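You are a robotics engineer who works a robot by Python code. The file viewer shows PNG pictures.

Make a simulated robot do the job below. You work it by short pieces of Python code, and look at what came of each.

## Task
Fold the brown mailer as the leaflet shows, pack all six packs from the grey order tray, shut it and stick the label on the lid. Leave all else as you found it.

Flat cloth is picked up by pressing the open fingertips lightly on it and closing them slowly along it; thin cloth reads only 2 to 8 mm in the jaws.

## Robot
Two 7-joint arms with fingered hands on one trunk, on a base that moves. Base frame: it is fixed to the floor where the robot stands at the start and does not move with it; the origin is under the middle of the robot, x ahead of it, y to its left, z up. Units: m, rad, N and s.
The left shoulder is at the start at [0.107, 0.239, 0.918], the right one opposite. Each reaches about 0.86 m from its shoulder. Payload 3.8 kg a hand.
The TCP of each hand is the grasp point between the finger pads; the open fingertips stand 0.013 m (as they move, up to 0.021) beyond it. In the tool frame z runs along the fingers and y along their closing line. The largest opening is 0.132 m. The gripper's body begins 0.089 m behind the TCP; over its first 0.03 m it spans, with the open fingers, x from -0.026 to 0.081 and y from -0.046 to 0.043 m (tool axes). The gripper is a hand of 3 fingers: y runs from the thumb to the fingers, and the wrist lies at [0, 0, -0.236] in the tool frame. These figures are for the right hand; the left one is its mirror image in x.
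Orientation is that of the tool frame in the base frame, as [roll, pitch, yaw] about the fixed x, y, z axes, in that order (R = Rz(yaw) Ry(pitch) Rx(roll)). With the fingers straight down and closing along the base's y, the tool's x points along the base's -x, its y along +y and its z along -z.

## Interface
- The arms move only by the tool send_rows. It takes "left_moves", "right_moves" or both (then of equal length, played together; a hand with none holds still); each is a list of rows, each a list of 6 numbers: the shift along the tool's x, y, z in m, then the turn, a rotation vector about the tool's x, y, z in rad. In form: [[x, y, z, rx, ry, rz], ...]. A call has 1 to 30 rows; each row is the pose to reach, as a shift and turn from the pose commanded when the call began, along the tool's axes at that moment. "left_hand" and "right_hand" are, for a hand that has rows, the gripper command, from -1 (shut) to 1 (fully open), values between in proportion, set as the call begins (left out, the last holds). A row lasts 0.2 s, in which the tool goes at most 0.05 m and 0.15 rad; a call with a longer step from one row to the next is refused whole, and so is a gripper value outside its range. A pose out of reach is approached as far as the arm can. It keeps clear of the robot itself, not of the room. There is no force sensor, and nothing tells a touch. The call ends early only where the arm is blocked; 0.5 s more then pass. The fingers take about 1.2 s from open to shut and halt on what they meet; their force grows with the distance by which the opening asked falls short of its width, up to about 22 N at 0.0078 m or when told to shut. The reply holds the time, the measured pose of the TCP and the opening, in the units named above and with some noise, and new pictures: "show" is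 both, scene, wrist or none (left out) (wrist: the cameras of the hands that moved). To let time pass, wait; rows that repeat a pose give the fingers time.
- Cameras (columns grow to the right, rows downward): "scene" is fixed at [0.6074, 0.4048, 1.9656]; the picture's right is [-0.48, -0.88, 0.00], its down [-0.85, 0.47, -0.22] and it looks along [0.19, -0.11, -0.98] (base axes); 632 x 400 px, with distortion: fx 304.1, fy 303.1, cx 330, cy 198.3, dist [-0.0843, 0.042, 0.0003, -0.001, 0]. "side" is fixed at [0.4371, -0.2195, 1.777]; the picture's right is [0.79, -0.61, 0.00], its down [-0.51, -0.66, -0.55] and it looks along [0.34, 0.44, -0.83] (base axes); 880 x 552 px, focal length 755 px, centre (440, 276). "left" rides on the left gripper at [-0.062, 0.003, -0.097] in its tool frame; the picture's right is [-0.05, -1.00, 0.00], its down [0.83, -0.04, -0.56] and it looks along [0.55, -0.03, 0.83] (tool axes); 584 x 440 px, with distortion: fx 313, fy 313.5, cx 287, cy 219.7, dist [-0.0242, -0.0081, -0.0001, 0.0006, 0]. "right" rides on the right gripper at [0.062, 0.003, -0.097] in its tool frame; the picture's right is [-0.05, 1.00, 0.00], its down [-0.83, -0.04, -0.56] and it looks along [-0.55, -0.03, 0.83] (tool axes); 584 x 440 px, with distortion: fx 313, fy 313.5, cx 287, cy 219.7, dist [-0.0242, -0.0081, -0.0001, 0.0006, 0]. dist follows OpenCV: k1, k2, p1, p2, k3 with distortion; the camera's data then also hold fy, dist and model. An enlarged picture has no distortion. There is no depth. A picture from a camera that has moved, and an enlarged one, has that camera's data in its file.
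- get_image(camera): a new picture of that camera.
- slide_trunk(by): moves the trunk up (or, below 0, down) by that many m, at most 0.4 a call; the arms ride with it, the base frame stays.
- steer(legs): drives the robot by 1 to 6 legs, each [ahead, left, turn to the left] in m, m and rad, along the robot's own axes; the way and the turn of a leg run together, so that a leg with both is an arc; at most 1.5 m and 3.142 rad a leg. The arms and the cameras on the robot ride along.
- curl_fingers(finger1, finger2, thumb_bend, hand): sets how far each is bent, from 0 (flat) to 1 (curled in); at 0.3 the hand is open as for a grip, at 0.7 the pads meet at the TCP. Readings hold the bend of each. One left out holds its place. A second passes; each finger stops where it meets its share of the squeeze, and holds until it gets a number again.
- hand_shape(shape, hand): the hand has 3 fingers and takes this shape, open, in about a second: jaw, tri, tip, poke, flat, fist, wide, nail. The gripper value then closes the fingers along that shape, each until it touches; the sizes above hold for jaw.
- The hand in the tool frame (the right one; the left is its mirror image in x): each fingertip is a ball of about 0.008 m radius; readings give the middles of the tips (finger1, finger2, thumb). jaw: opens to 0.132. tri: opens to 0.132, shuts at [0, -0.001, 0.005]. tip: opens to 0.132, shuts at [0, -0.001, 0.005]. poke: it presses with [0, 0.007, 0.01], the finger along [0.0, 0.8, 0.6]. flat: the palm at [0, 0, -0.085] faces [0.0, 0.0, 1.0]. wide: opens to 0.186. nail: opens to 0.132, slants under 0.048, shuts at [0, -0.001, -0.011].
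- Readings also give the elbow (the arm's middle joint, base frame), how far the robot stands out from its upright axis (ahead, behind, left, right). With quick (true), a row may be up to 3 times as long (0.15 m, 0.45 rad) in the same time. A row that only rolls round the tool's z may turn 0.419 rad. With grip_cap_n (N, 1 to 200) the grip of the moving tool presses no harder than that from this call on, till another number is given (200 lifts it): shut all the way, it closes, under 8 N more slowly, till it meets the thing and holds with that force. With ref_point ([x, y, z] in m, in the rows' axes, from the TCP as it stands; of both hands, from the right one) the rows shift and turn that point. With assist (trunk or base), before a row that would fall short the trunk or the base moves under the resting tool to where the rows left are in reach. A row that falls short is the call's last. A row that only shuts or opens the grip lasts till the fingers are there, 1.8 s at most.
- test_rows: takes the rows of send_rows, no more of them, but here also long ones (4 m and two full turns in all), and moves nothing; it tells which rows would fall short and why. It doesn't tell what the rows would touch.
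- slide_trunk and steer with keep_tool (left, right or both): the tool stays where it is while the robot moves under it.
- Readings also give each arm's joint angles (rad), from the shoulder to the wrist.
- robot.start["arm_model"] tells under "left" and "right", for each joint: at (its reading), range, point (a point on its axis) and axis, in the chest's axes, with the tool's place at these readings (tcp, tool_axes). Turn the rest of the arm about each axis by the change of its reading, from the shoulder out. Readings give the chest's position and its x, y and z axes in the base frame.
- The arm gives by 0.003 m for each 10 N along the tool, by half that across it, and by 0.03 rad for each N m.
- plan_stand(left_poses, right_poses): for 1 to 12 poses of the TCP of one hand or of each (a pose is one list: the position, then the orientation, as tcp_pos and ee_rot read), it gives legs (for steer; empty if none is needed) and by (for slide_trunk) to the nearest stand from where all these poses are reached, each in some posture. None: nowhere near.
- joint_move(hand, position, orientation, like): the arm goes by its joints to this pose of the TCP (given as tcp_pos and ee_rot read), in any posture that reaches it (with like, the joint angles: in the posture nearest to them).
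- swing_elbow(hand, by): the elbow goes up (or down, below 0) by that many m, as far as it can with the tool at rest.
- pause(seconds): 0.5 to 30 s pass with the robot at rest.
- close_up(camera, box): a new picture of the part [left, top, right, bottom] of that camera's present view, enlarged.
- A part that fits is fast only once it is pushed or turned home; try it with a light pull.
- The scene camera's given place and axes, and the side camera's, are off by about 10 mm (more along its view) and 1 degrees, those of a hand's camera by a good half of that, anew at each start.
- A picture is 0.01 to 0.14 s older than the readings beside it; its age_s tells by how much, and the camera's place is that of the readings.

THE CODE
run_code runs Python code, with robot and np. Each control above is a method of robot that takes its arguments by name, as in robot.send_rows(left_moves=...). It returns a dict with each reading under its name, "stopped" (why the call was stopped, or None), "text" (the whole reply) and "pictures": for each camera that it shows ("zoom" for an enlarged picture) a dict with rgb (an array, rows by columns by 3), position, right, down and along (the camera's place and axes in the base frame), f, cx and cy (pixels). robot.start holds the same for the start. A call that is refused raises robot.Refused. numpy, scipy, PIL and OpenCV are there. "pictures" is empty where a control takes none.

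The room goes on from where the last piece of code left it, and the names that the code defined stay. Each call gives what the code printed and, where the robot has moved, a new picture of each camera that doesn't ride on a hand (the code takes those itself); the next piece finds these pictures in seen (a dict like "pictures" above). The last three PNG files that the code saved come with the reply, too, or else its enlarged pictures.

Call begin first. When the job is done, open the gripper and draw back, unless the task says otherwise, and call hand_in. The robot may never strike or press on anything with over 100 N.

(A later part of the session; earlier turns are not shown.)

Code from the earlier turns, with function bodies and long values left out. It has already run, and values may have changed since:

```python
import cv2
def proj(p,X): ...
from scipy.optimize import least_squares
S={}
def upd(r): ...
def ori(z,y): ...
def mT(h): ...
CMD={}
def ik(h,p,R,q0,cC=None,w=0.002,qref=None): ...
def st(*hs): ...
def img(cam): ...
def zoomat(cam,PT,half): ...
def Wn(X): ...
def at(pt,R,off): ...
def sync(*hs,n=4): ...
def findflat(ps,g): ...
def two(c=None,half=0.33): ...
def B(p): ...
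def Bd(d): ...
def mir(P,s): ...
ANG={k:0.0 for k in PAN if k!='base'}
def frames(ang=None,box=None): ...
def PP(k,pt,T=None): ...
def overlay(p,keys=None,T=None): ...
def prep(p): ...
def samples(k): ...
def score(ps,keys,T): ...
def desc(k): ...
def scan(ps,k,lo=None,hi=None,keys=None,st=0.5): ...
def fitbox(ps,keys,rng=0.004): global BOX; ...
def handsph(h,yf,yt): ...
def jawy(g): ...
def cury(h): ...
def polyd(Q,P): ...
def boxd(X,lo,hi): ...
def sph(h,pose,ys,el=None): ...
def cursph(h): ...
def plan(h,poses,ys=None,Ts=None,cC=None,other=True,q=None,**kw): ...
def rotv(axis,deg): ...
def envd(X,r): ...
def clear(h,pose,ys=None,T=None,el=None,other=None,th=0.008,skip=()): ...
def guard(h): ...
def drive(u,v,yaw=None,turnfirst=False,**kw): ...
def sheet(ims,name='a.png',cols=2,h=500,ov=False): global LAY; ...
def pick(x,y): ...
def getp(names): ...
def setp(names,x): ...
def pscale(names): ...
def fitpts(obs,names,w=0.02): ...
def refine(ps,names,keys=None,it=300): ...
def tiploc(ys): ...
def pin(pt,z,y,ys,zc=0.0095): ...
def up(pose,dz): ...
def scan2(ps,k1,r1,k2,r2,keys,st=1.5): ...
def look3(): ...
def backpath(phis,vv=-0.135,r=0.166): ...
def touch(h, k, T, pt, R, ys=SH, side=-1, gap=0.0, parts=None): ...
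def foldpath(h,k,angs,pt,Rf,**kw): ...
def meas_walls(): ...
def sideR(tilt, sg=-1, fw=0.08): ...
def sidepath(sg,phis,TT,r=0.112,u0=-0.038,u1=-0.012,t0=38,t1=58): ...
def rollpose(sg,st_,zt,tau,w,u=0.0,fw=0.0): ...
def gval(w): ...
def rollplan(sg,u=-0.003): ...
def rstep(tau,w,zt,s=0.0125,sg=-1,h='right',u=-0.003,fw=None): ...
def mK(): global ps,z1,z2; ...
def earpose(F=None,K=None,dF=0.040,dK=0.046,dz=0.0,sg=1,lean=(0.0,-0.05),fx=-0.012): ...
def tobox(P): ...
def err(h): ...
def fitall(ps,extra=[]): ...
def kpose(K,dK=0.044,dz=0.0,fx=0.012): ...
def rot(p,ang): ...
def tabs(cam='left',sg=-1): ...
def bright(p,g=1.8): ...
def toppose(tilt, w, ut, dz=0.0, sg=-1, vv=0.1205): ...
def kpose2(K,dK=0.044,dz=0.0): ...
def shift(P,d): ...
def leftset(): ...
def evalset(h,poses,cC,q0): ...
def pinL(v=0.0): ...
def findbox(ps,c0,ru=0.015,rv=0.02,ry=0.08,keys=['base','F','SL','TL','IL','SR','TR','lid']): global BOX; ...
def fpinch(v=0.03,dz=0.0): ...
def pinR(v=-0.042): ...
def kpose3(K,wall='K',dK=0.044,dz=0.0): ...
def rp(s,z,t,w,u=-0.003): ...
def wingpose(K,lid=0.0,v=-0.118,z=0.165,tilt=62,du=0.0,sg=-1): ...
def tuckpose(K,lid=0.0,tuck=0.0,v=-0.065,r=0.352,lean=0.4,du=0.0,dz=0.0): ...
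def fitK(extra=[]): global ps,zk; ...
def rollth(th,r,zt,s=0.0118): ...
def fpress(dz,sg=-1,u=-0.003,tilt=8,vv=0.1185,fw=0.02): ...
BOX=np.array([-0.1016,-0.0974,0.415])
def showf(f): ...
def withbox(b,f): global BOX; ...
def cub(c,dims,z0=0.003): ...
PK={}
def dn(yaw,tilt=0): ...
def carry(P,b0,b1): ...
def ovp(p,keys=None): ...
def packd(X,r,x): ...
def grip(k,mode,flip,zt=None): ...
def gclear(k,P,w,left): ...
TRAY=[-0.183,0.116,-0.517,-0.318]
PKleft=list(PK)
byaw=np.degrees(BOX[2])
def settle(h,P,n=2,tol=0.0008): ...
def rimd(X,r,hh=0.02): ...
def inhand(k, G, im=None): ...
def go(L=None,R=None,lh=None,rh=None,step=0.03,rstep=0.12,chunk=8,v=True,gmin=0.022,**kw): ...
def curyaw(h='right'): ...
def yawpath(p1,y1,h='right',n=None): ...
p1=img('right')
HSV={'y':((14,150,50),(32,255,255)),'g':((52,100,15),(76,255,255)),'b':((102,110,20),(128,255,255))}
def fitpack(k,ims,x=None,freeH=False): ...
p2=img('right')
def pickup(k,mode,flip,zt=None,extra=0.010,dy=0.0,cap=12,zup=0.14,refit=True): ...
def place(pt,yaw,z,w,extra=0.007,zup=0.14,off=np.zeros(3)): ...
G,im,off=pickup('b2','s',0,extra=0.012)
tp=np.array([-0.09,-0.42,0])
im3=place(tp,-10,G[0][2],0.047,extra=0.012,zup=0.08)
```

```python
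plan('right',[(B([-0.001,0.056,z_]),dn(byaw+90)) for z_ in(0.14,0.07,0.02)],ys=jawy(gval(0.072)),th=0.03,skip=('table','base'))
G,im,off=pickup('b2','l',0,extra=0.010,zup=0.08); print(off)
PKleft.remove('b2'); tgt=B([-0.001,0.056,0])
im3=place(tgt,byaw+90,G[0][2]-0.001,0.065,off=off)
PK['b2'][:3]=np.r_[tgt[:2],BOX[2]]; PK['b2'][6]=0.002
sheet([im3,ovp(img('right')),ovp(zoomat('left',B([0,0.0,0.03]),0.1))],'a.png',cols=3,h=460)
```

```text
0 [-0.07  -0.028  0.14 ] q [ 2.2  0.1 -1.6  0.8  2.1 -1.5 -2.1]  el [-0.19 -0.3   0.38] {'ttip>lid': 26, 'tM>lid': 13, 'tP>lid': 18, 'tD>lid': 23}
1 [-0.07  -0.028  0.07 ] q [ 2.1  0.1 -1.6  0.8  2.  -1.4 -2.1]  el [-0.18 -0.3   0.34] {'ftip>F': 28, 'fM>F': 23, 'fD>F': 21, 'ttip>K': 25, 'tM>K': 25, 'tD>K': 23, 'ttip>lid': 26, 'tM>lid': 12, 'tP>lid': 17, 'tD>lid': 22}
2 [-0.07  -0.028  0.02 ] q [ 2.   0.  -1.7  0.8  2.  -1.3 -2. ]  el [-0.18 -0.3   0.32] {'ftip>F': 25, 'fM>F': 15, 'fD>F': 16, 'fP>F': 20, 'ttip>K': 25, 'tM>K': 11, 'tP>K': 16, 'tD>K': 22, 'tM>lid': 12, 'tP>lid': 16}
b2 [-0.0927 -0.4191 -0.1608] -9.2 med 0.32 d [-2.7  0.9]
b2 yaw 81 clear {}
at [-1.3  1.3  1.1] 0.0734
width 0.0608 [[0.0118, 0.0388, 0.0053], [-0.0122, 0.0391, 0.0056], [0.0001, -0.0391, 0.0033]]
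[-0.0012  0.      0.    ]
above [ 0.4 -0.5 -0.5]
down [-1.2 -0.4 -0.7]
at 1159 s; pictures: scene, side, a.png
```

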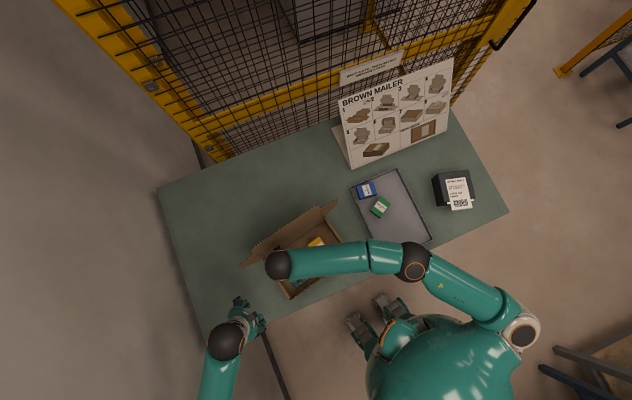

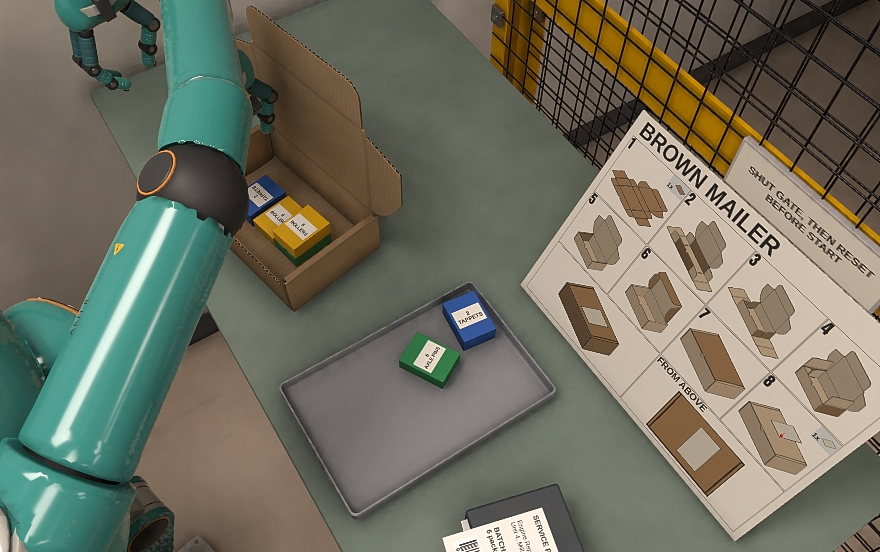

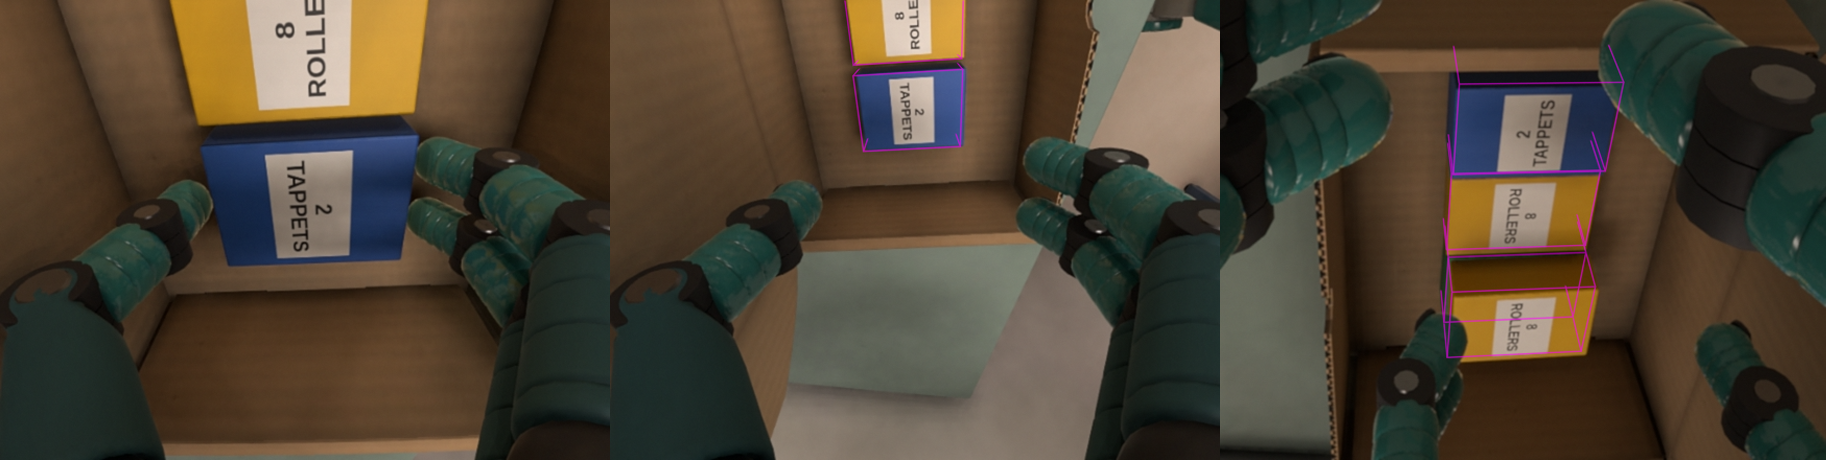

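```python
go(R=[(B([-0.03,-0.05,0.145]),dn(byaw+90)),(B([-0.03,-0.25,0.145]),dn(byaw+70))],v=False)
G,im,off=pickup('g1','l',0,extra=0.010); print(off)
PKleft.remove('g1'); tgt=B([-0.001,0.004,0])
go(R=up(CMD['right'],0.09),v=False); go(R=yawpath(B([-0.03,-0.28,0.14]),60),v=False)
im3=place(tgt,byaw+90,G[0][2]-0.001+0.0205,0.065,off=off)
PK['g1'][:3]=np.r_[tgt[:2],BOX[2]]; PK['g1'][6]=0.0225
sheet([im3,ovp(img('right')),ovp(zoomat('left',B([0,0.0,0.03]),0.1))],'a.png',cols=3,h=460)
```

```text
g1 [ 0.0011 -0.392   2.0594] 118.0 med 0.3 d [-0.9  1.2]
g1 yaw 28 clear {'rim': 11}
at [-0.8  2.8 -0.6] 0.0753
width 0.0606 [[0.0118, 0.0378, 0.0049], [-0.0122, 0.0378, 0.0047], [-0.0005, -0.0393, 0.0042]]
[ 0.0006  0.     -0.    ]
above [ 1.2  0.2 -1.9]
down [-0.5 -0.3  1.6]
at 1187 s; pictures: scene, side, a.png
```

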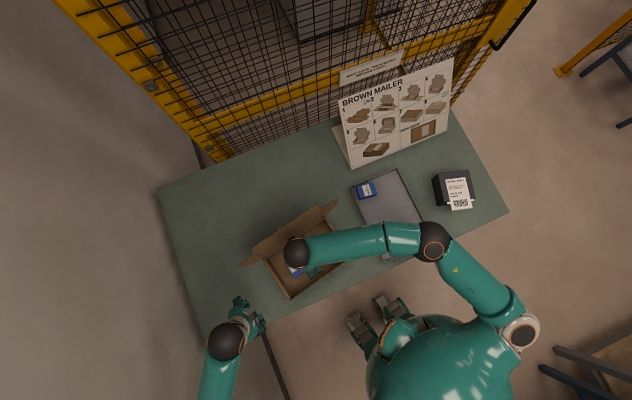

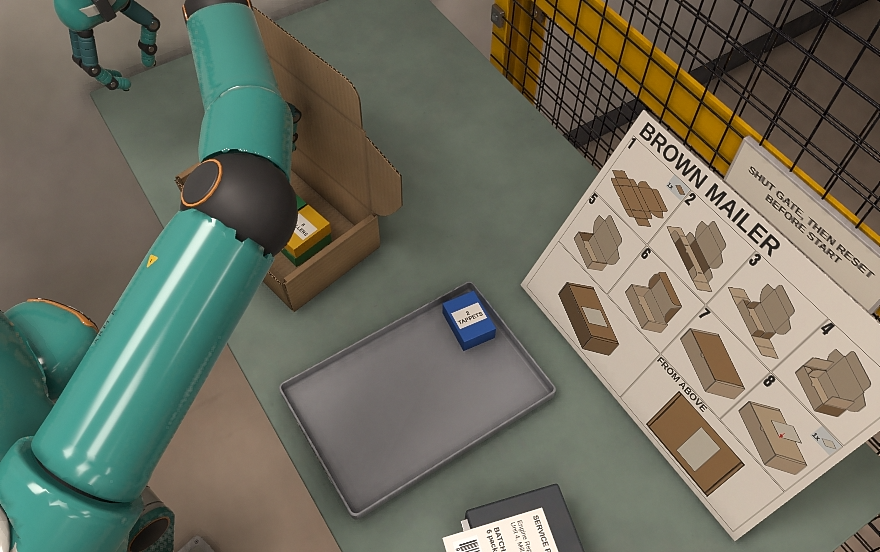

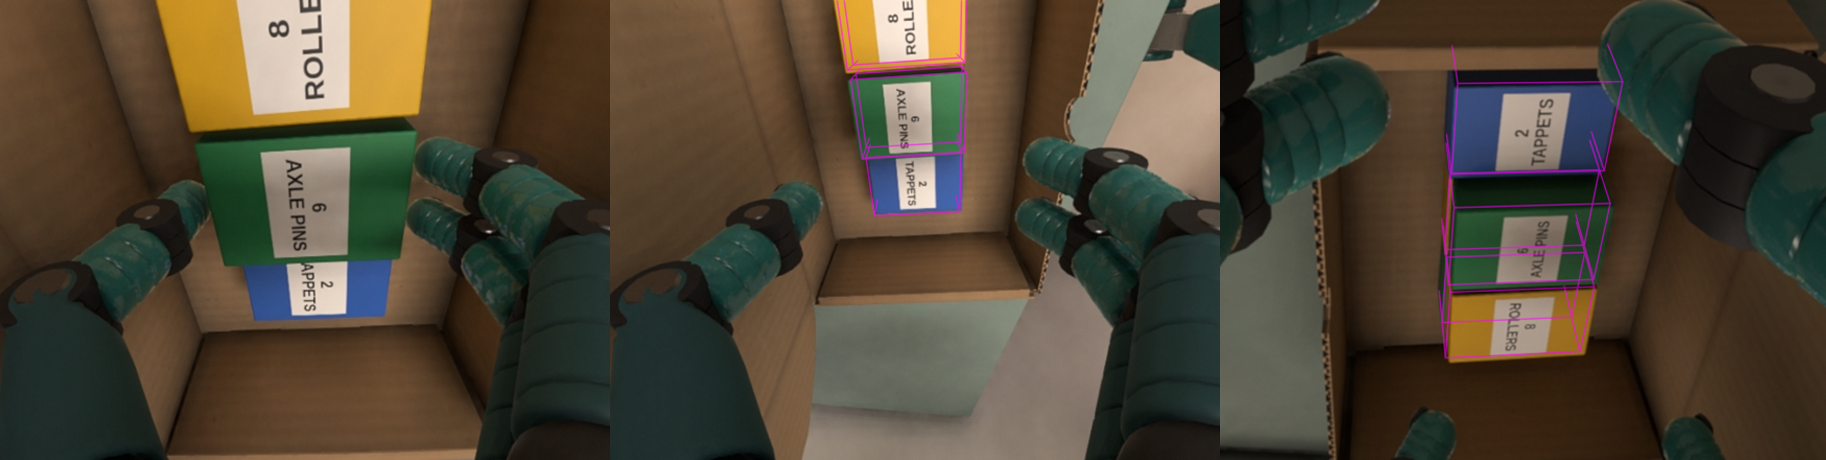

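```python
go(R=[(B([-0.03,-0.05,0.145]),dn(byaw+90)),(B([-0.03,-0.25,0.145]),dn(byaw+70))],v=False)
go(R=yawpath([0.02,-0.39,0.14],-7)+[(np.array([0.077,-0.372,0.065]),dn(-7))],rh=gval(0.075),grip_cap_n=200); upd(robot.pause(seconds=0.5)); p1=img('right')
fitpack('b1',[p1])
def ovt(p):
    im=ovp(p,PKleft); u0,u1,v0,v1=TRAY
    for ins,z_,col in((0,0.02,(0,255,255)),(0.005,0.02,(0,255,255)),(0.005,0.003,(255,255,0))):
        C=np.array([[u0+ins,v0+ins,z_],[u1-ins,v0+ins,z_],[u1-ins,v1-ins,z_],[u0+ins,v1-ins,z_]]); C[:,0]=np.maximum(C[:,0],0.0)
        P=np.vstack([C[i]+(C[i+1]-C[i])*np.linspace(0,1,12)[:,None] for i in range(3)]); cv2.polylines(im,[(proj(p,Wn(P))*16).astype(np.int32)],False,col,1,cv2.LINE_AA,4)
    return cv2.addWeighted(im,0.6,p['rgb'],0.4,0)
sheet([ovt(p1),ovt(zoomat('scene',[0.07,-0.37,0.02],0.08)),ovt(zoomat('left',[0.07,-0.37,0.02],0.1))],'a.png',cols=2,h=600)
```

```text
R p [ 0.0755 -0.3726  0.0652] err [-1.5434 -0.5526  0.2   ] rerr [ 0.002 -0.     0.008] w 0.0753 q [2.162, 0.909, -2.108, 1.349, 2.173, -1.14, -0.66] elb [-0.13 -0.56  0.41]
b1 [ 0.0779 -0.3715  1.4327] 82.1 med 0.55 d [0.9 1.4]
at 1196 s; pictures: scene, side, a.png
```

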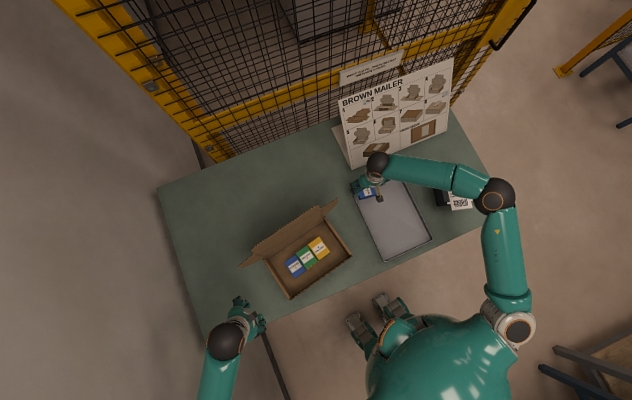

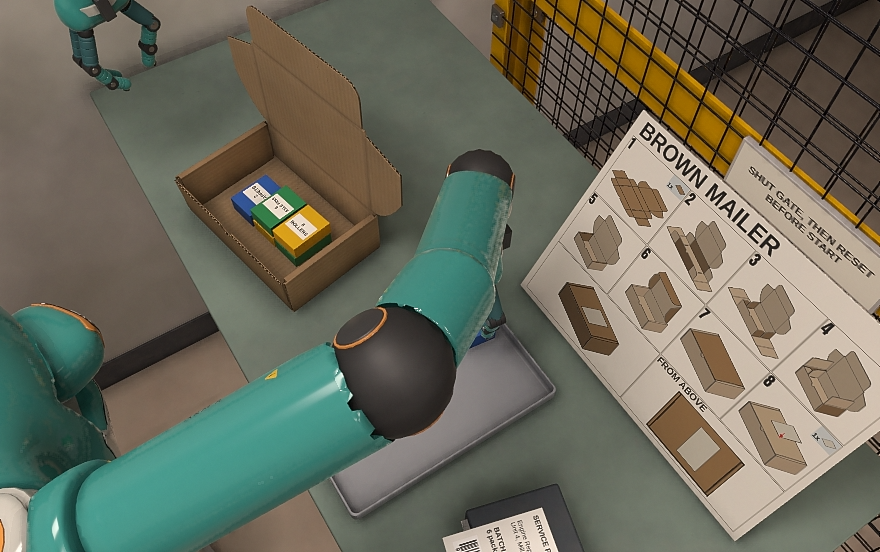

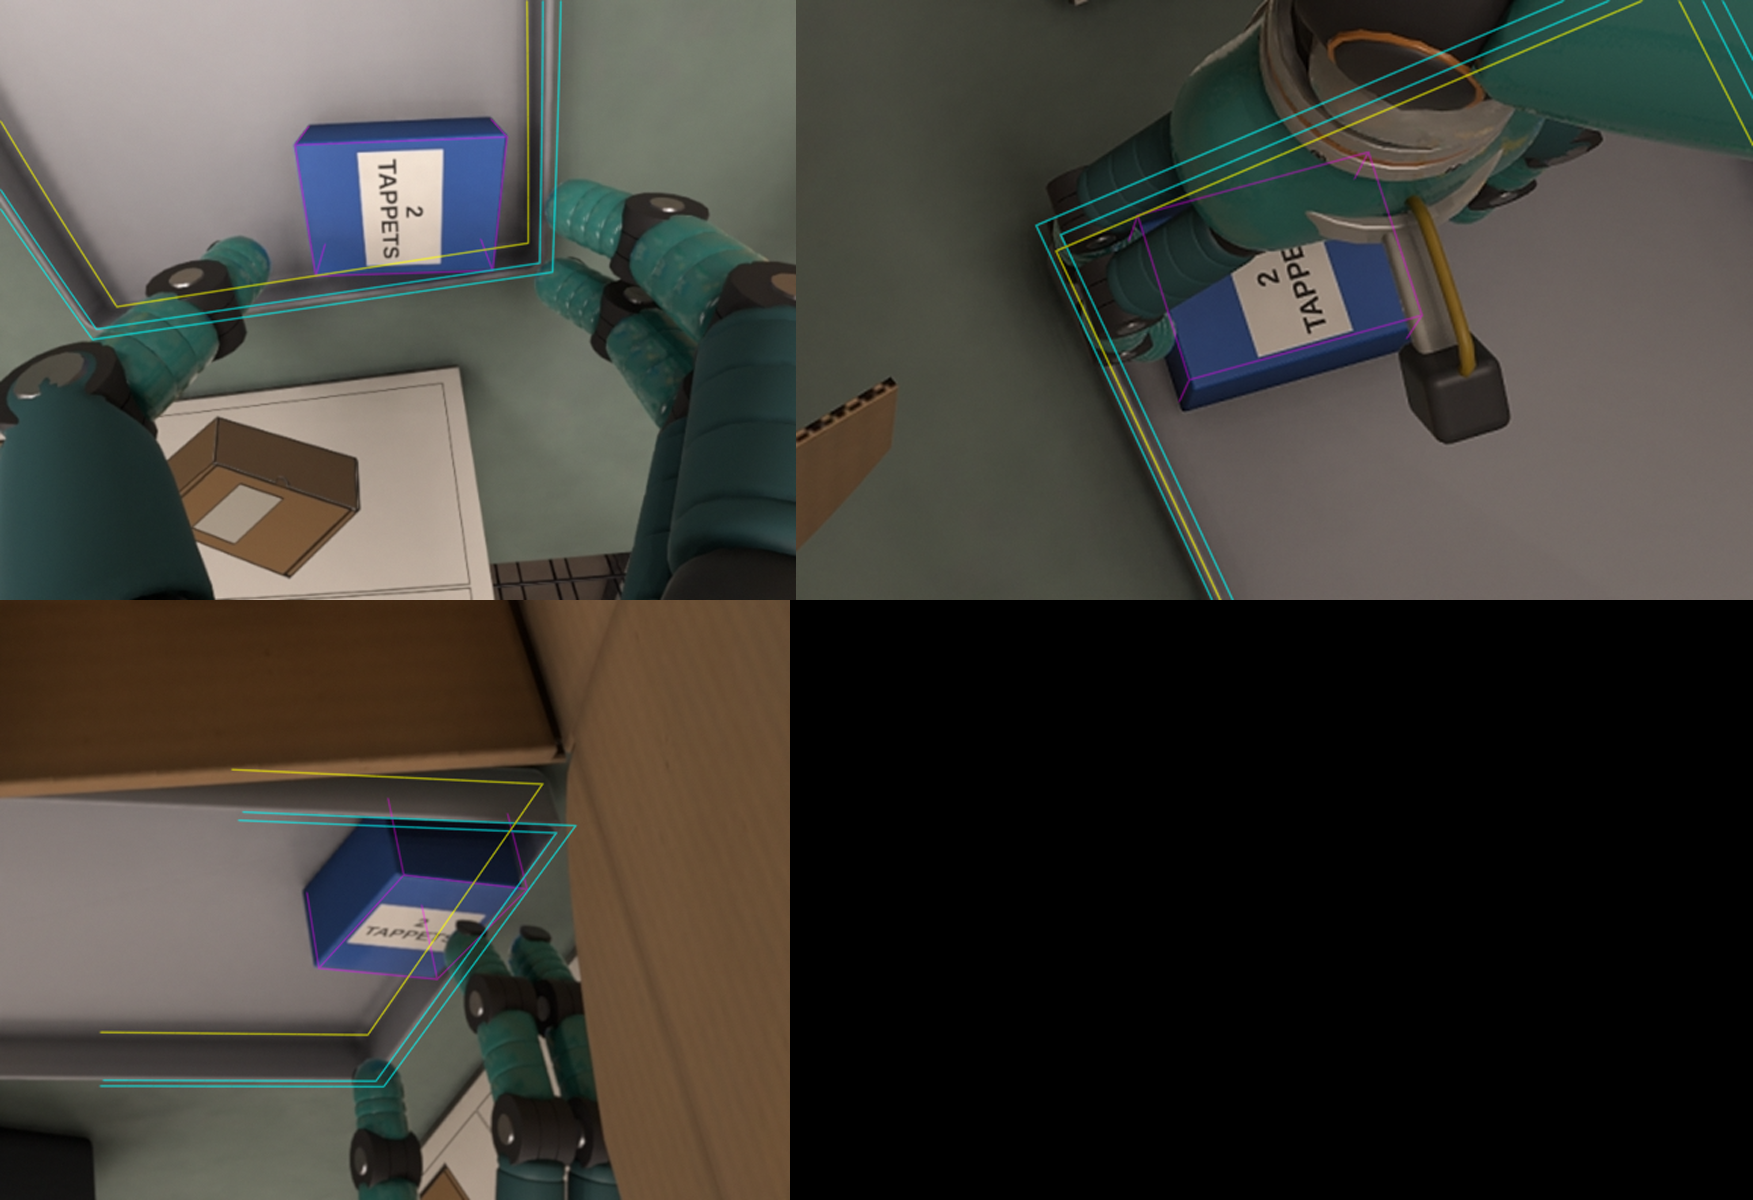

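```python
P,yaw,w=grip('b1','l',0,zt=0.0258); yv=P[1][:,1]
P0=up(P,-yv*0.003)
print(gclear('b1',P0,0.075,['b1']), packd(*sph('right',P0,jawy(gval(0.075)))[1:],PK['b1']).min())
go(R=up(P0,0.012),v=False); print(settle('right',up(P0,0.012)))
go(R=up(CMD['right'],-0.012),step=0.004,v=False); print(np.round((mT('right')[0]-P0[0])*1000,1)); i1=img('right')
c=CMD['right']; go(R=[up(c,-yv*0.004+[0,0,-0.001]),up(c,-yv*0.010+[0,0,-0.004]),up(c,-yv*0.03+[0,0,-0.007])],step=0.004,v=False); i2=img('right')
go(R=[up(CMD['right'],yv*0.004),up(CMD['right'],yv*0.004+[0,0,0.05])],step=0.01); upd(robot.pause(seconds=0.5)); i3=img('right')
PK['b1'][:2]-=yv[:2]*0.028; fitpack('b1',[i3])
sheet([i1,i2,ovt(i3)],'a.png',cols=3,h=460)
```

```text
{'rim': -1} 0.0020000000000000018
[ 0.2 -0.8  0.4]
[-0.3 -0.3 -1.1]
R p [ 0.074  -0.4004  0.0747] err [0.1239 0.8092 0.81  ] rerr [0.002 0.001 0.006] w 0.0762 q [2.15, 0.979, -2.105, 1.388, 2.149, -1.152, -0.668] elb [-0.14 -0.58  0.42]
b1 [ 0.0741 -0.3989  1.4295] 81.9 med 0.33 d [0.1 0.3]
at 1203 s; pictures: scene, side, a.png
```

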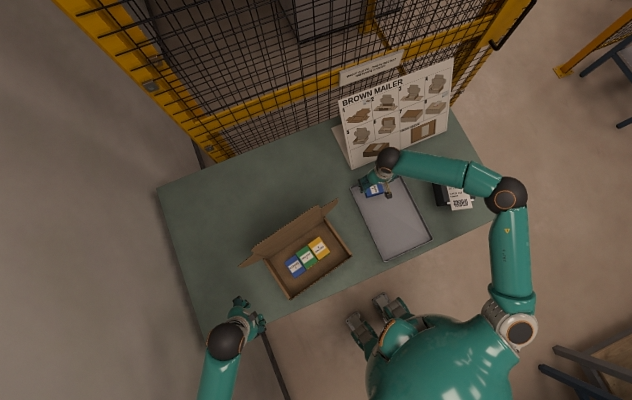

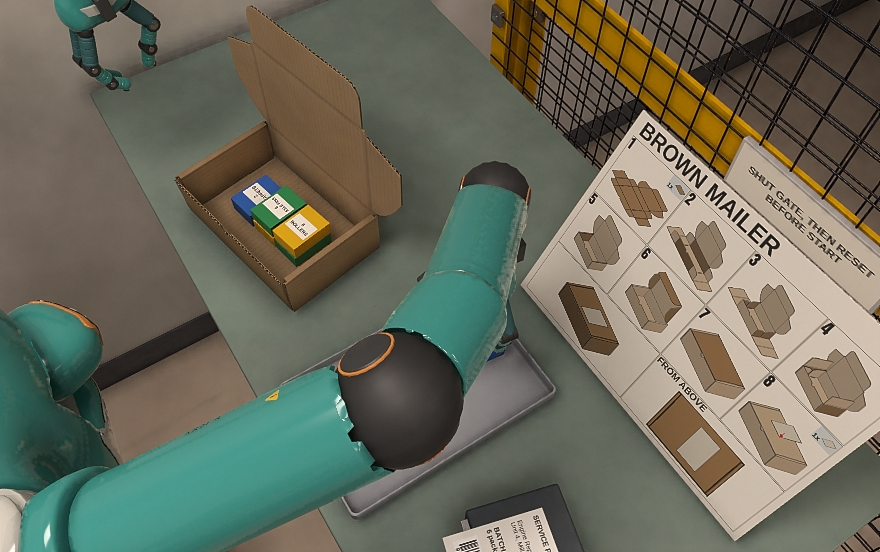

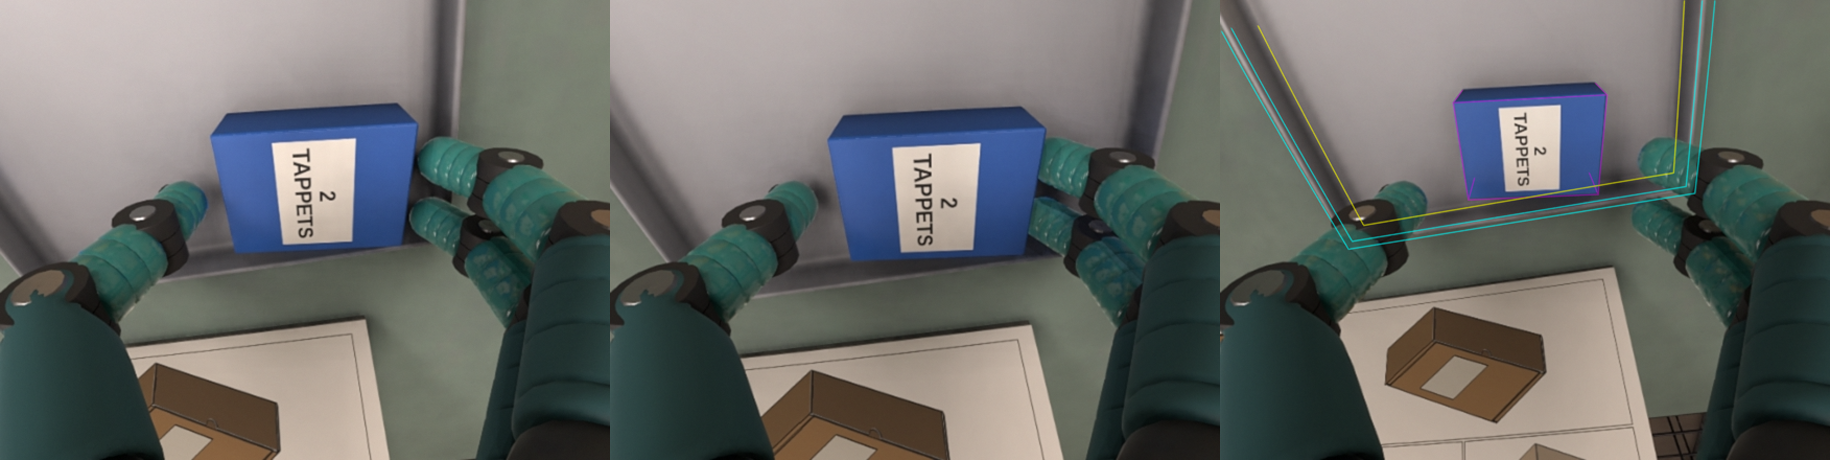

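```python
G,im,off=pickup('b1','l',0,extra=0.010); print(off)
PKleft.remove('b1'); tgt=B([-0.001,0.056,0])
go(R=up(CMD['right'],[-0.03,0,0.09]),v=False); go(R=yawpath(B([-0.04,-0.3,0.145]),40),v=False)
im3=place(tgt,byaw+90,G[0][2]-0.001+0.0265,0.065,off=off,zup=0.15)
PK['b1'][:3]=np.r_[tgt[:2],BOX[2]]; PK['b1'][6]=0.0285
i4=img('right')
go(R=[(B([-0.04,-0.05,0.16]),dn(byaw+90)),(B([-0.06,-0.3,0.2]),dn(byaw+50))],v=False)
ps=two()+[img('left')]
refine(ps,['u','v','yaw','F','K','lid'],keys=['base','F','lid','tuck','wL','wR','SL','TL','SR','TR'])
sheet([im3,ovp(i4),ovp(ps[0]),ovp(ps[1])],'a.png',cols=2,h=500)
```

```text
b1 [ 0.0745 -0.3994  1.426 ] 81.7 med 0.31 d [ 0.4 -0.5]
b1 yaw -8 clear {'rim': 10}
at [0.5 0.1 0.2] 0.0762
width 0.0609 [[0.0117, 0.0379, 0.0051], [-0.0121, 0.0389, 0.0055], [0.0, -0.0398, 0.0038]]
[0.0004 0.     0.    ]
above [-0.3  0.2 -0.9]
down [-0.3  2.1  0.2]
{'u': -0.0576, 'v': -0.0824, 'yaw': 0.197, 'F': 86.2327, 'K': 90.4013, 'lid': -1.647} 155.7
at 1231 s; pictures: scene, side, a.png
```

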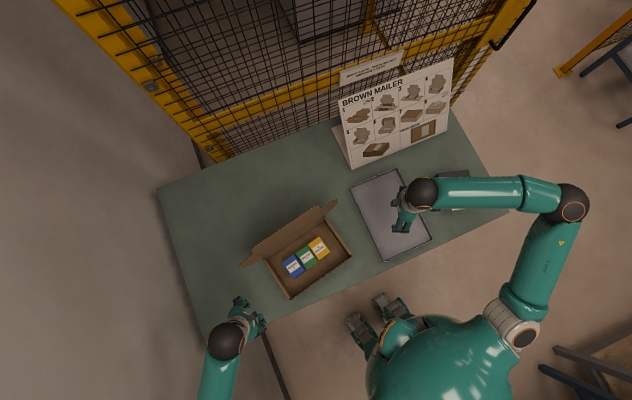

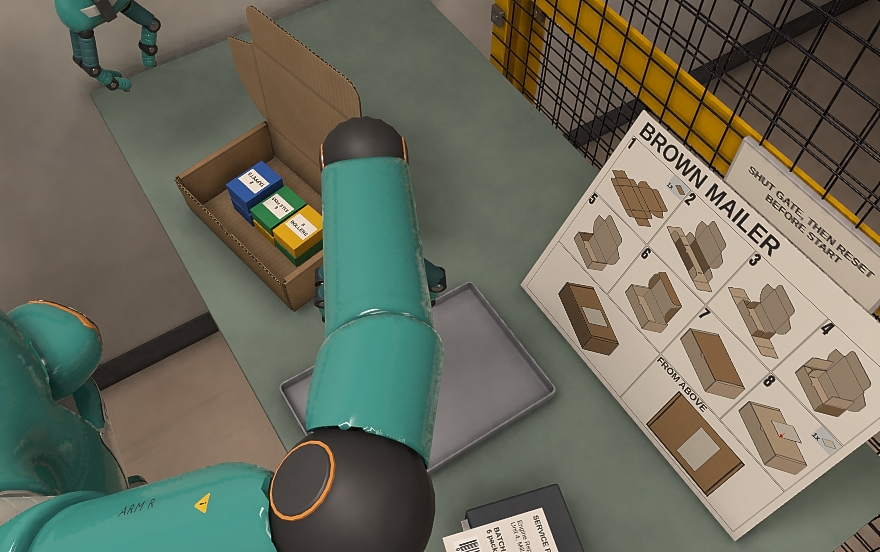

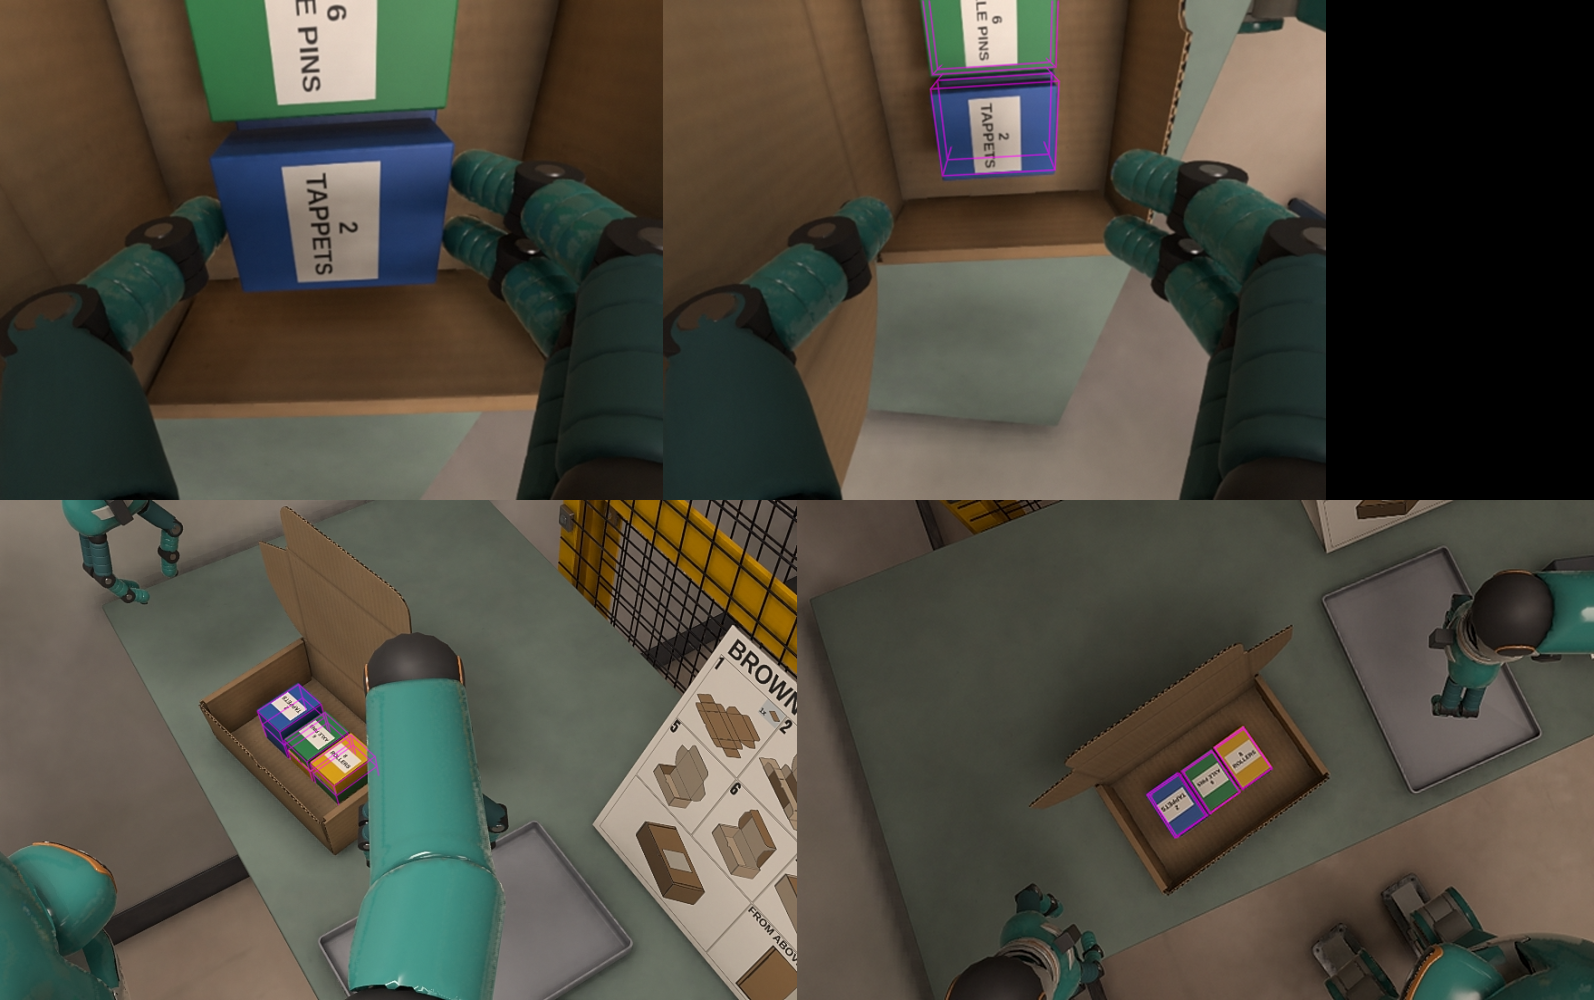

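```python
PACKH=0.021
def lidpinch(v,dz=0.0,lean=0.0):
    T=frames(); p=PP('lid',[0.2955,v,0],T); return (p+[0,0,dz],ori(Bd([0.0,lean,-1]),Bd([-1,0,0])))
def wingpush(th,sg,tilt=35,r=0.048,s=0.258,gap=0.0,g=0.6,pitch=0):
    k='wR' if sg<0 else 'wL'; T=frames({**ANG,k:th}); c=PP(k,[s,sg*(0.114+r),-(0.0095+gap)],T); a=np.radians(tilt)
    R_=ori(Bd([pitch,-sg*np.sin(a),-np.cos(a)]),Bd([-1,0,0])); return at(c,R_,[0,jawy(g)[1],0.004]),T
print(PP('lid',[0.2955,0,0.01]),PP('lid',[0.2955,0,-0.01]))
print('left pinch'); qL=plan('left',[lidpinch(-0.01,0.1),lidpinch(-0.01)],ys=jawy(-0.5),other=False)
oL=sph('left',lidpinch(-0.01),jawy(-0.95),ik('left',*lidpinch(-0.01),qL)[2])
W_=[wingpush(t,-1) for t in (0,20,45,70,90,115,137)]
print('right push'); plan('right',[w[0] for w in W_],ys=jawy(0.6),Ts=[w[1] for w in W_],other=oL,th=0.015)
print('right pinch'); qR=plan('right',[lidpinch(0.0,0.1,0.25),lidpinch(0.0,0,0.25)],ys=jawy(-0.5),other=False)
oR=sph('right',lidpinch(0.0,0,0.25),jawy(-0.95),ik('right',*lidpinch(0.0,0,0.25),qR)[2])
W_=[wingpush(t,1,tilt=25) for t in (0,20,45,70,90,115,137)]
print('left push'); plan('left',[w[0] for w in W_],ys=jawy(0.6),Ts=[w[1] for w in W_],other=oR,th=0.015)
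```

```text
[ 0.0121 -0.0685  0.2182] [ 0.0317 -0.0646  0.2177]
left pinch
0 [ 0.024 -0.076  0.318] q [ 2.2  0.6 -1.1  0.7  1.7 -2.  -2.5]  el [-0.23  0.02  0.43] {}
1 [ 0.024 -0.076  0.218] q [ 1.9  0.7 -1.1  1.   1.7 -1.9 -2.3]  el [-0.22  0.07  0.37] {'palm>tuck': 7}
right push
0 [ 0.002 -0.238  0.184] q [ 2.   1.1 -1.6  1.6  2.3 -1.1 -2.4]  el [-0.15 -0.61  0.39] {'ttip>wR': 1, 'tM>wR': -1, 'tD>wR': -2}
1 [-0.015 -0.242  0.184] q [ 2.   1.1 -1.6  1.6  2.3 -1.  -2.4]  el [-0.15 -0.62  0.4 ] {'ttip>wR': 0, 'tM>wR': 3, 'tD>wR': 1}
2 [-0.035 -0.238  0.184] q [ 2.   1.2 -1.6  1.7  2.3 -1.  -2.3]  el [-0.16 -0.63  0.4 ] {'ttip>wR': 0, 'tM>wR': 9, 'tD>wR': 4}
3 [-0.053 -0.226  0.185] q [ 2.   1.1 -1.6  1.8  2.3 -0.9 -2.3]  el [-0.16 -0.63  0.41] {'ttip>wR': 0, 'tM>wR': 14, 'tD>wR': 5}
4 [-0.062 -0.212  0.185] q [ 2.1  1.1 -1.6  1.8  2.3 -0.9 -2.2]  el [-0.15 -0.62  0.41] {'ttip>wR': 0, 'tD>wR': 6}
5 [-0.066 -0.191  0.185] q [ 2.1  1.1 -1.6  1.8  2.3 -0.9 -2.2]  el [-0.15 -0.6   0.41] {'ttip>wR': 0, 'tD>wR': 6}
6 [-0.061 -0.173  0.185] q [ 2.1  1.  -1.6  1.7  2.3 -0.9 -2.2]  el [-0.14 -0.58  0.41] {'ttip>wR': 0, 'tM>wR': 12, 'tD>wR': 5}
right pinch
0 [ 0.022 -0.067  0.318] q [ 2.3  0.1 -1.6  0.2  2.3 -1.7 -2.5] E0.018 el [-0.2  -0.31  0.43] {}
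1 [ 0.022 -0.067  0.218] q [ 2.2  0.2 -1.6  0.5  2.3 -1.5 -2.4]  el [-0.17 -0.34  0.4 ] {'cam>tuck': -5, 'palm>tuck': 3}
left push
0 [-0.062  0.084  0.184] q [ 1.5  1.3 -0.9  1.5  2.  -1.6 -2.5]  el [-0.36  0.25  0.32] {'ttip>wL': 1, 'tM>wL': -1, 'tD>wL': -2}
1 [-0.079  0.081  0.184] q [ 1.5  1.3 -0.9  1.6  2.  -1.6 -2.5]  el [-0.38  0.26  0.32] {'ttip>wL': 0, 'tM>wL': 2, 'tD>wL': 1}
2 [-0.097  0.069  0.185] q [ 1.4  1.4 -0.8  1.7  2.  -1.6 -2.5]  el [-0.39  0.26  0.32] {'ttip>wL': 0, 'tM>wL': 7, 'tD>wL': 2}
3 [-0.108  0.051  0.185] q [ 1.4  1.4 -0.8  1.7  2.  -1.5 -2.4]  el [-0.39  0.26  0.32] {'ttip>wL': 0, 'tM>wL': 10, 'tD>wL': 4}
4 [-0.111  0.035  0.185] q [ 1.4  1.4 -0.8  1.8  2.  -1.5 -2.4]  el [-0.39  0.26  0.32] {'ttip>wL': 0, 'tM>wL': 11, 'tD>wL': 4}
5 [-0.106  0.014  0.185] q [ 1.5  1.4 -0.8  1.8  2.  -1.5 -2.3]  el [-0.38  0.26  0.32] {'ttip>wL': 0, 'tM>wL': 11, 'tD>wL': 4}
6 [-0.095 -0.001  0.185] q [ 1.5  1.3 -0.9  1.8  2.  -1.5 -2.3]  el [-0.36  0.25  0.32] {'ttip>wL': 0, 'tM>wL': 10, 'tD>wL': 4}
at 1231 s; pictures: none, as the robot has not moved
```

```python
def lidpinch(v,dz=0.0,lean=0.0,fw=0.12):
    T=frames(); p=PP('lid',[0.297,v,0],T); return (p+[0,0,dz],ori(Bd([fw,lean,-1]),Bd([-1,0,0])))
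Lp=[up(CMD['left'],0.03),(B([0.05,0.24,0.235]),lidpinch(0,0,-0.12)[1]),lidpinch(0.21,0.012,-0.12),lidpinch(0.14,0.012,-0.12),lidpinch(0.07,0.012,-0.12),lidpinch(0.0,0.012,-0.12),lidpinch(0.0,0,-0.12)]
q=plan('left',Lp,ys=jawy(-0.3),th=0.015)
plan('left',Lp[-1:],ys=jawy(-0.95),q=q,th=0.015)
Rp=[shift(wingpush(0,-1)[0],[0.012,-0.06,0.0]),shift(wingpush(0,-1)[0],[0.012,0,0])]
plan('right',[CMD['right']]+Rp,ys=jawy(0.6),th=0.02,other=False)
print(curyaw(),S['left_width'],S['right_width'])
```

```text
0 [-0.149  0.114  0.231] q [ 1.6  1.5 -0.9  1.9  1.9 -1.8 -2.3]  el [-0.42  0.26  0.37] {}
1 [-0.056  0.163  0.235] q [ 1.7  1.3 -0.9  1.4  1.7 -1.8 -2.6]  el [-0.36  0.24  0.36] {}
2 [-0.019  0.139  0.231] q [ 1.7  1.2 -1.   1.3  1.7 -1.8 -2.6]  el [-0.32  0.22  0.36] {}
3 [-0.005  0.071  0.231] q [ 1.8  1.1 -1.   1.3  1.7 -1.8 -2.5]  el [-0.3   0.19  0.36] {}
4 [0.008 0.002 0.231] q [ 1.8  1.  -1.   1.3  1.7 -1.8 -2.3]  el [-0.27  0.16  0.36] {}
5 [ 0.022 -0.067  0.231] q [ 1.9  0.8 -1.   1.3  1.6 -1.7 -2.2]  el [-0.24  0.12  0.36] {}
6 [ 0.022 -0.067  0.219] q [ 1.9  0.8 -1.   1.3  1.6 -1.7 -2.2]  el [-0.24  0.12  0.36] {'cam>tuck': 11, 'palm>tuck': 9, 'tP>tuck': 13}
0 [ 0.022 -0.067  0.219] q [ 1.9  0.8 -1.   1.3  1.6 -1.7 -2.2]  el [-0.24  0.12  0.36] {'ftip>lid': 0, 'ttip>lid': 2, 'fD>lid': 9, 'tD>lid': 6, 'fD>tuck': 10, 'cam>tuck': 11, 'ttip>tuck': 6, 'ftip>tuck': 6, 'tM>tuck': 13, 'tP>tuck': 12, 'tD>tuck': 6, 'palm>tuck': 9}
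0 [-0.058 -0.389  0.2  ] q [ 2.4  1.2 -1.9  1.9  2.1 -1.4 -1.5]  el [-0.21 -0.64  0.48] {}
1 [ 0.026 -0.295  0.184] q [ 2.   1.2 -1.6  1.5  2.4 -1.1 -2.6]  el [-0.16 -0.64  0.39] {}
2 [ 0.014 -0.236  0.184] q [ 2.   1.1 -1.6  1.5  2.4 -1.1 -2.5]  el [-0.14 -0.6   0.39] {'ttip>wR': 13, 'tM>wR': 9, 'tD>wR': 10}
61.24133316149289 0.0285 0.0714
at 1231 s; pictures: none, as the robot has not moved
```

```python
go(L=Lp[:3],lh=-0.3,grip_cap_n=200,v=False); i0=img('left')
go(L=Lp[3:],step=0.025)
go(R=Rp[:1],rh=0.6,grip_cap_n=200,v=False); go(R=Rp[1:],step=0.02)
upd(robot.pause(seconds=0.5))
sheet([i0,img('left'),img('right'),zoomat('scene',B([0.05,-0.05,0.15]),0.2)],'a.png',cols=2,h=500,ov=True)
```

```text
L p [ 0.0219 -0.0674  0.2188] err [-0.032  -0.9091 -0.6638] rerr [-0.001 -0.    -0.002] w 0.0459 q [1.854, 0.803, -1.012, 1.283, 1.614, -1.747, -2.218] elb [-0.24  0.12  0.35]
R p [ 0.0124 -0.2342  0.186 ] err [-1.3869  1.5018  2.4569] rerr [ 0.003 -0.006  0.003] w 0.1033 q [2.007, 1.059, -1.588, 1.496, 2.374, -1.063, -2.478] elb [-0.14 -0.6   0.39]
at 1240 s; pictures: scene, side, a.png
```

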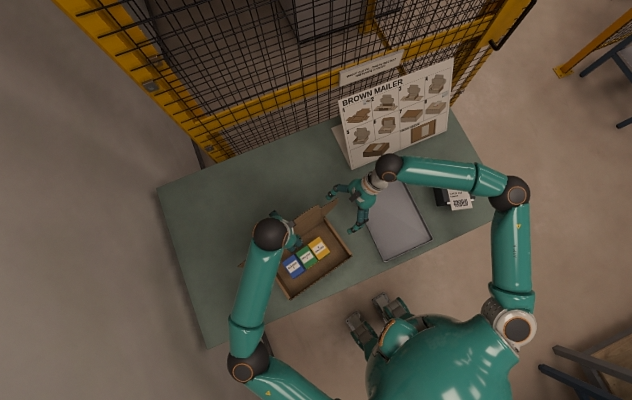

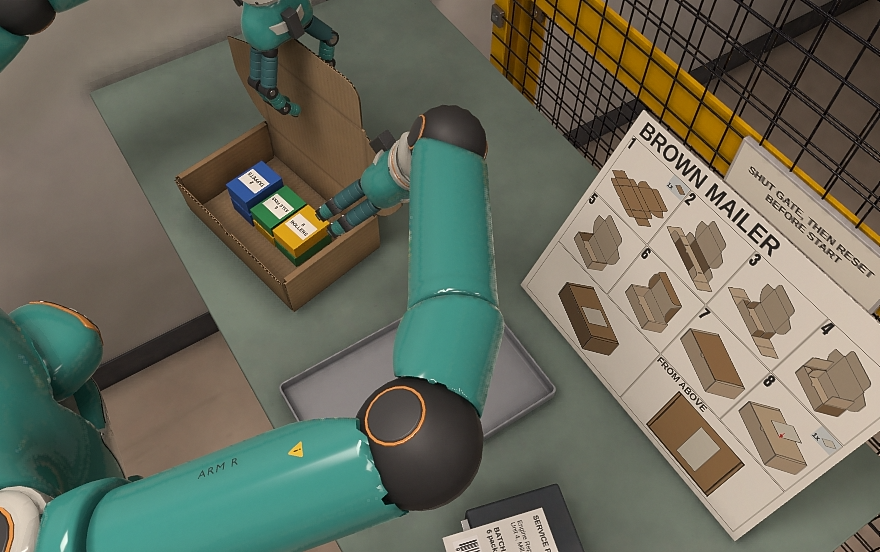

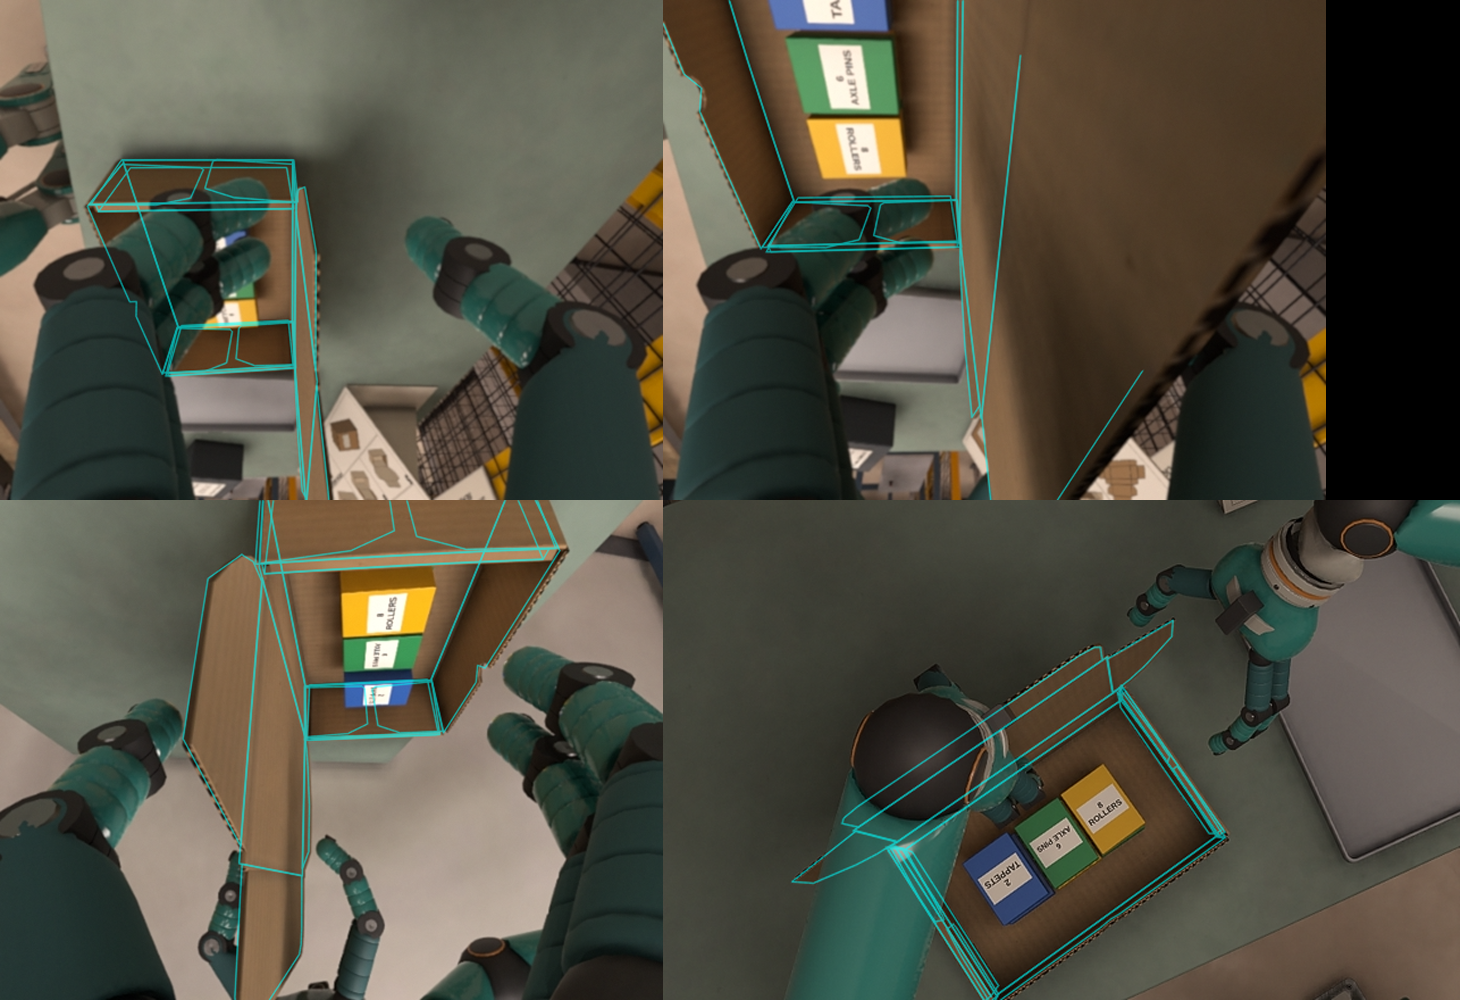

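```python
go(L=[CMD['left']]*6,lh=-1,grip_cap_n=16); upd(robot.pause(seconds=0.6)); print(S['left_width'],S['left_fingertips'])
go(R=[wingpush(t,-1)[0] for t in (0,10,20,30,40,50,60)],step=0.008)
ANG['wR']=60
sheet([img('right'),zoomat('scene',B([0.03,-0.08,0.15]),0.15)],'a.png',cols=2,h=600,ov=True)
```

```text
L p [ 0.0217 -0.0677  0.2185] err [-0.3135 -1.1344 -0.9638] rerr [-0.001  0.002 -0.004] w 0.0 q [1.852, 0.803, -1.012, 1.283, 1.616, -1.747, -2.22] elb [-0.24  0.12  0.35]
0.0 [[-0.0121, 0.0066, 0.0053], [0.0115, 0.0063, 0.0046], [-0.0001, -0.0091, 0.004]]
R p [-0.0459 -0.2345  0.1867] err [ 0.5835 -2.8177  2.1499] rerr [ 0.003 -0.004 -0.003] w 0.1046 q [2.08, 1.162, -1.641, 1.777, 2.335, -0.934, -2.323] elb [-0.16 -0.63  0.42]
at 1247 s; pictures: scene, side, a.png
```

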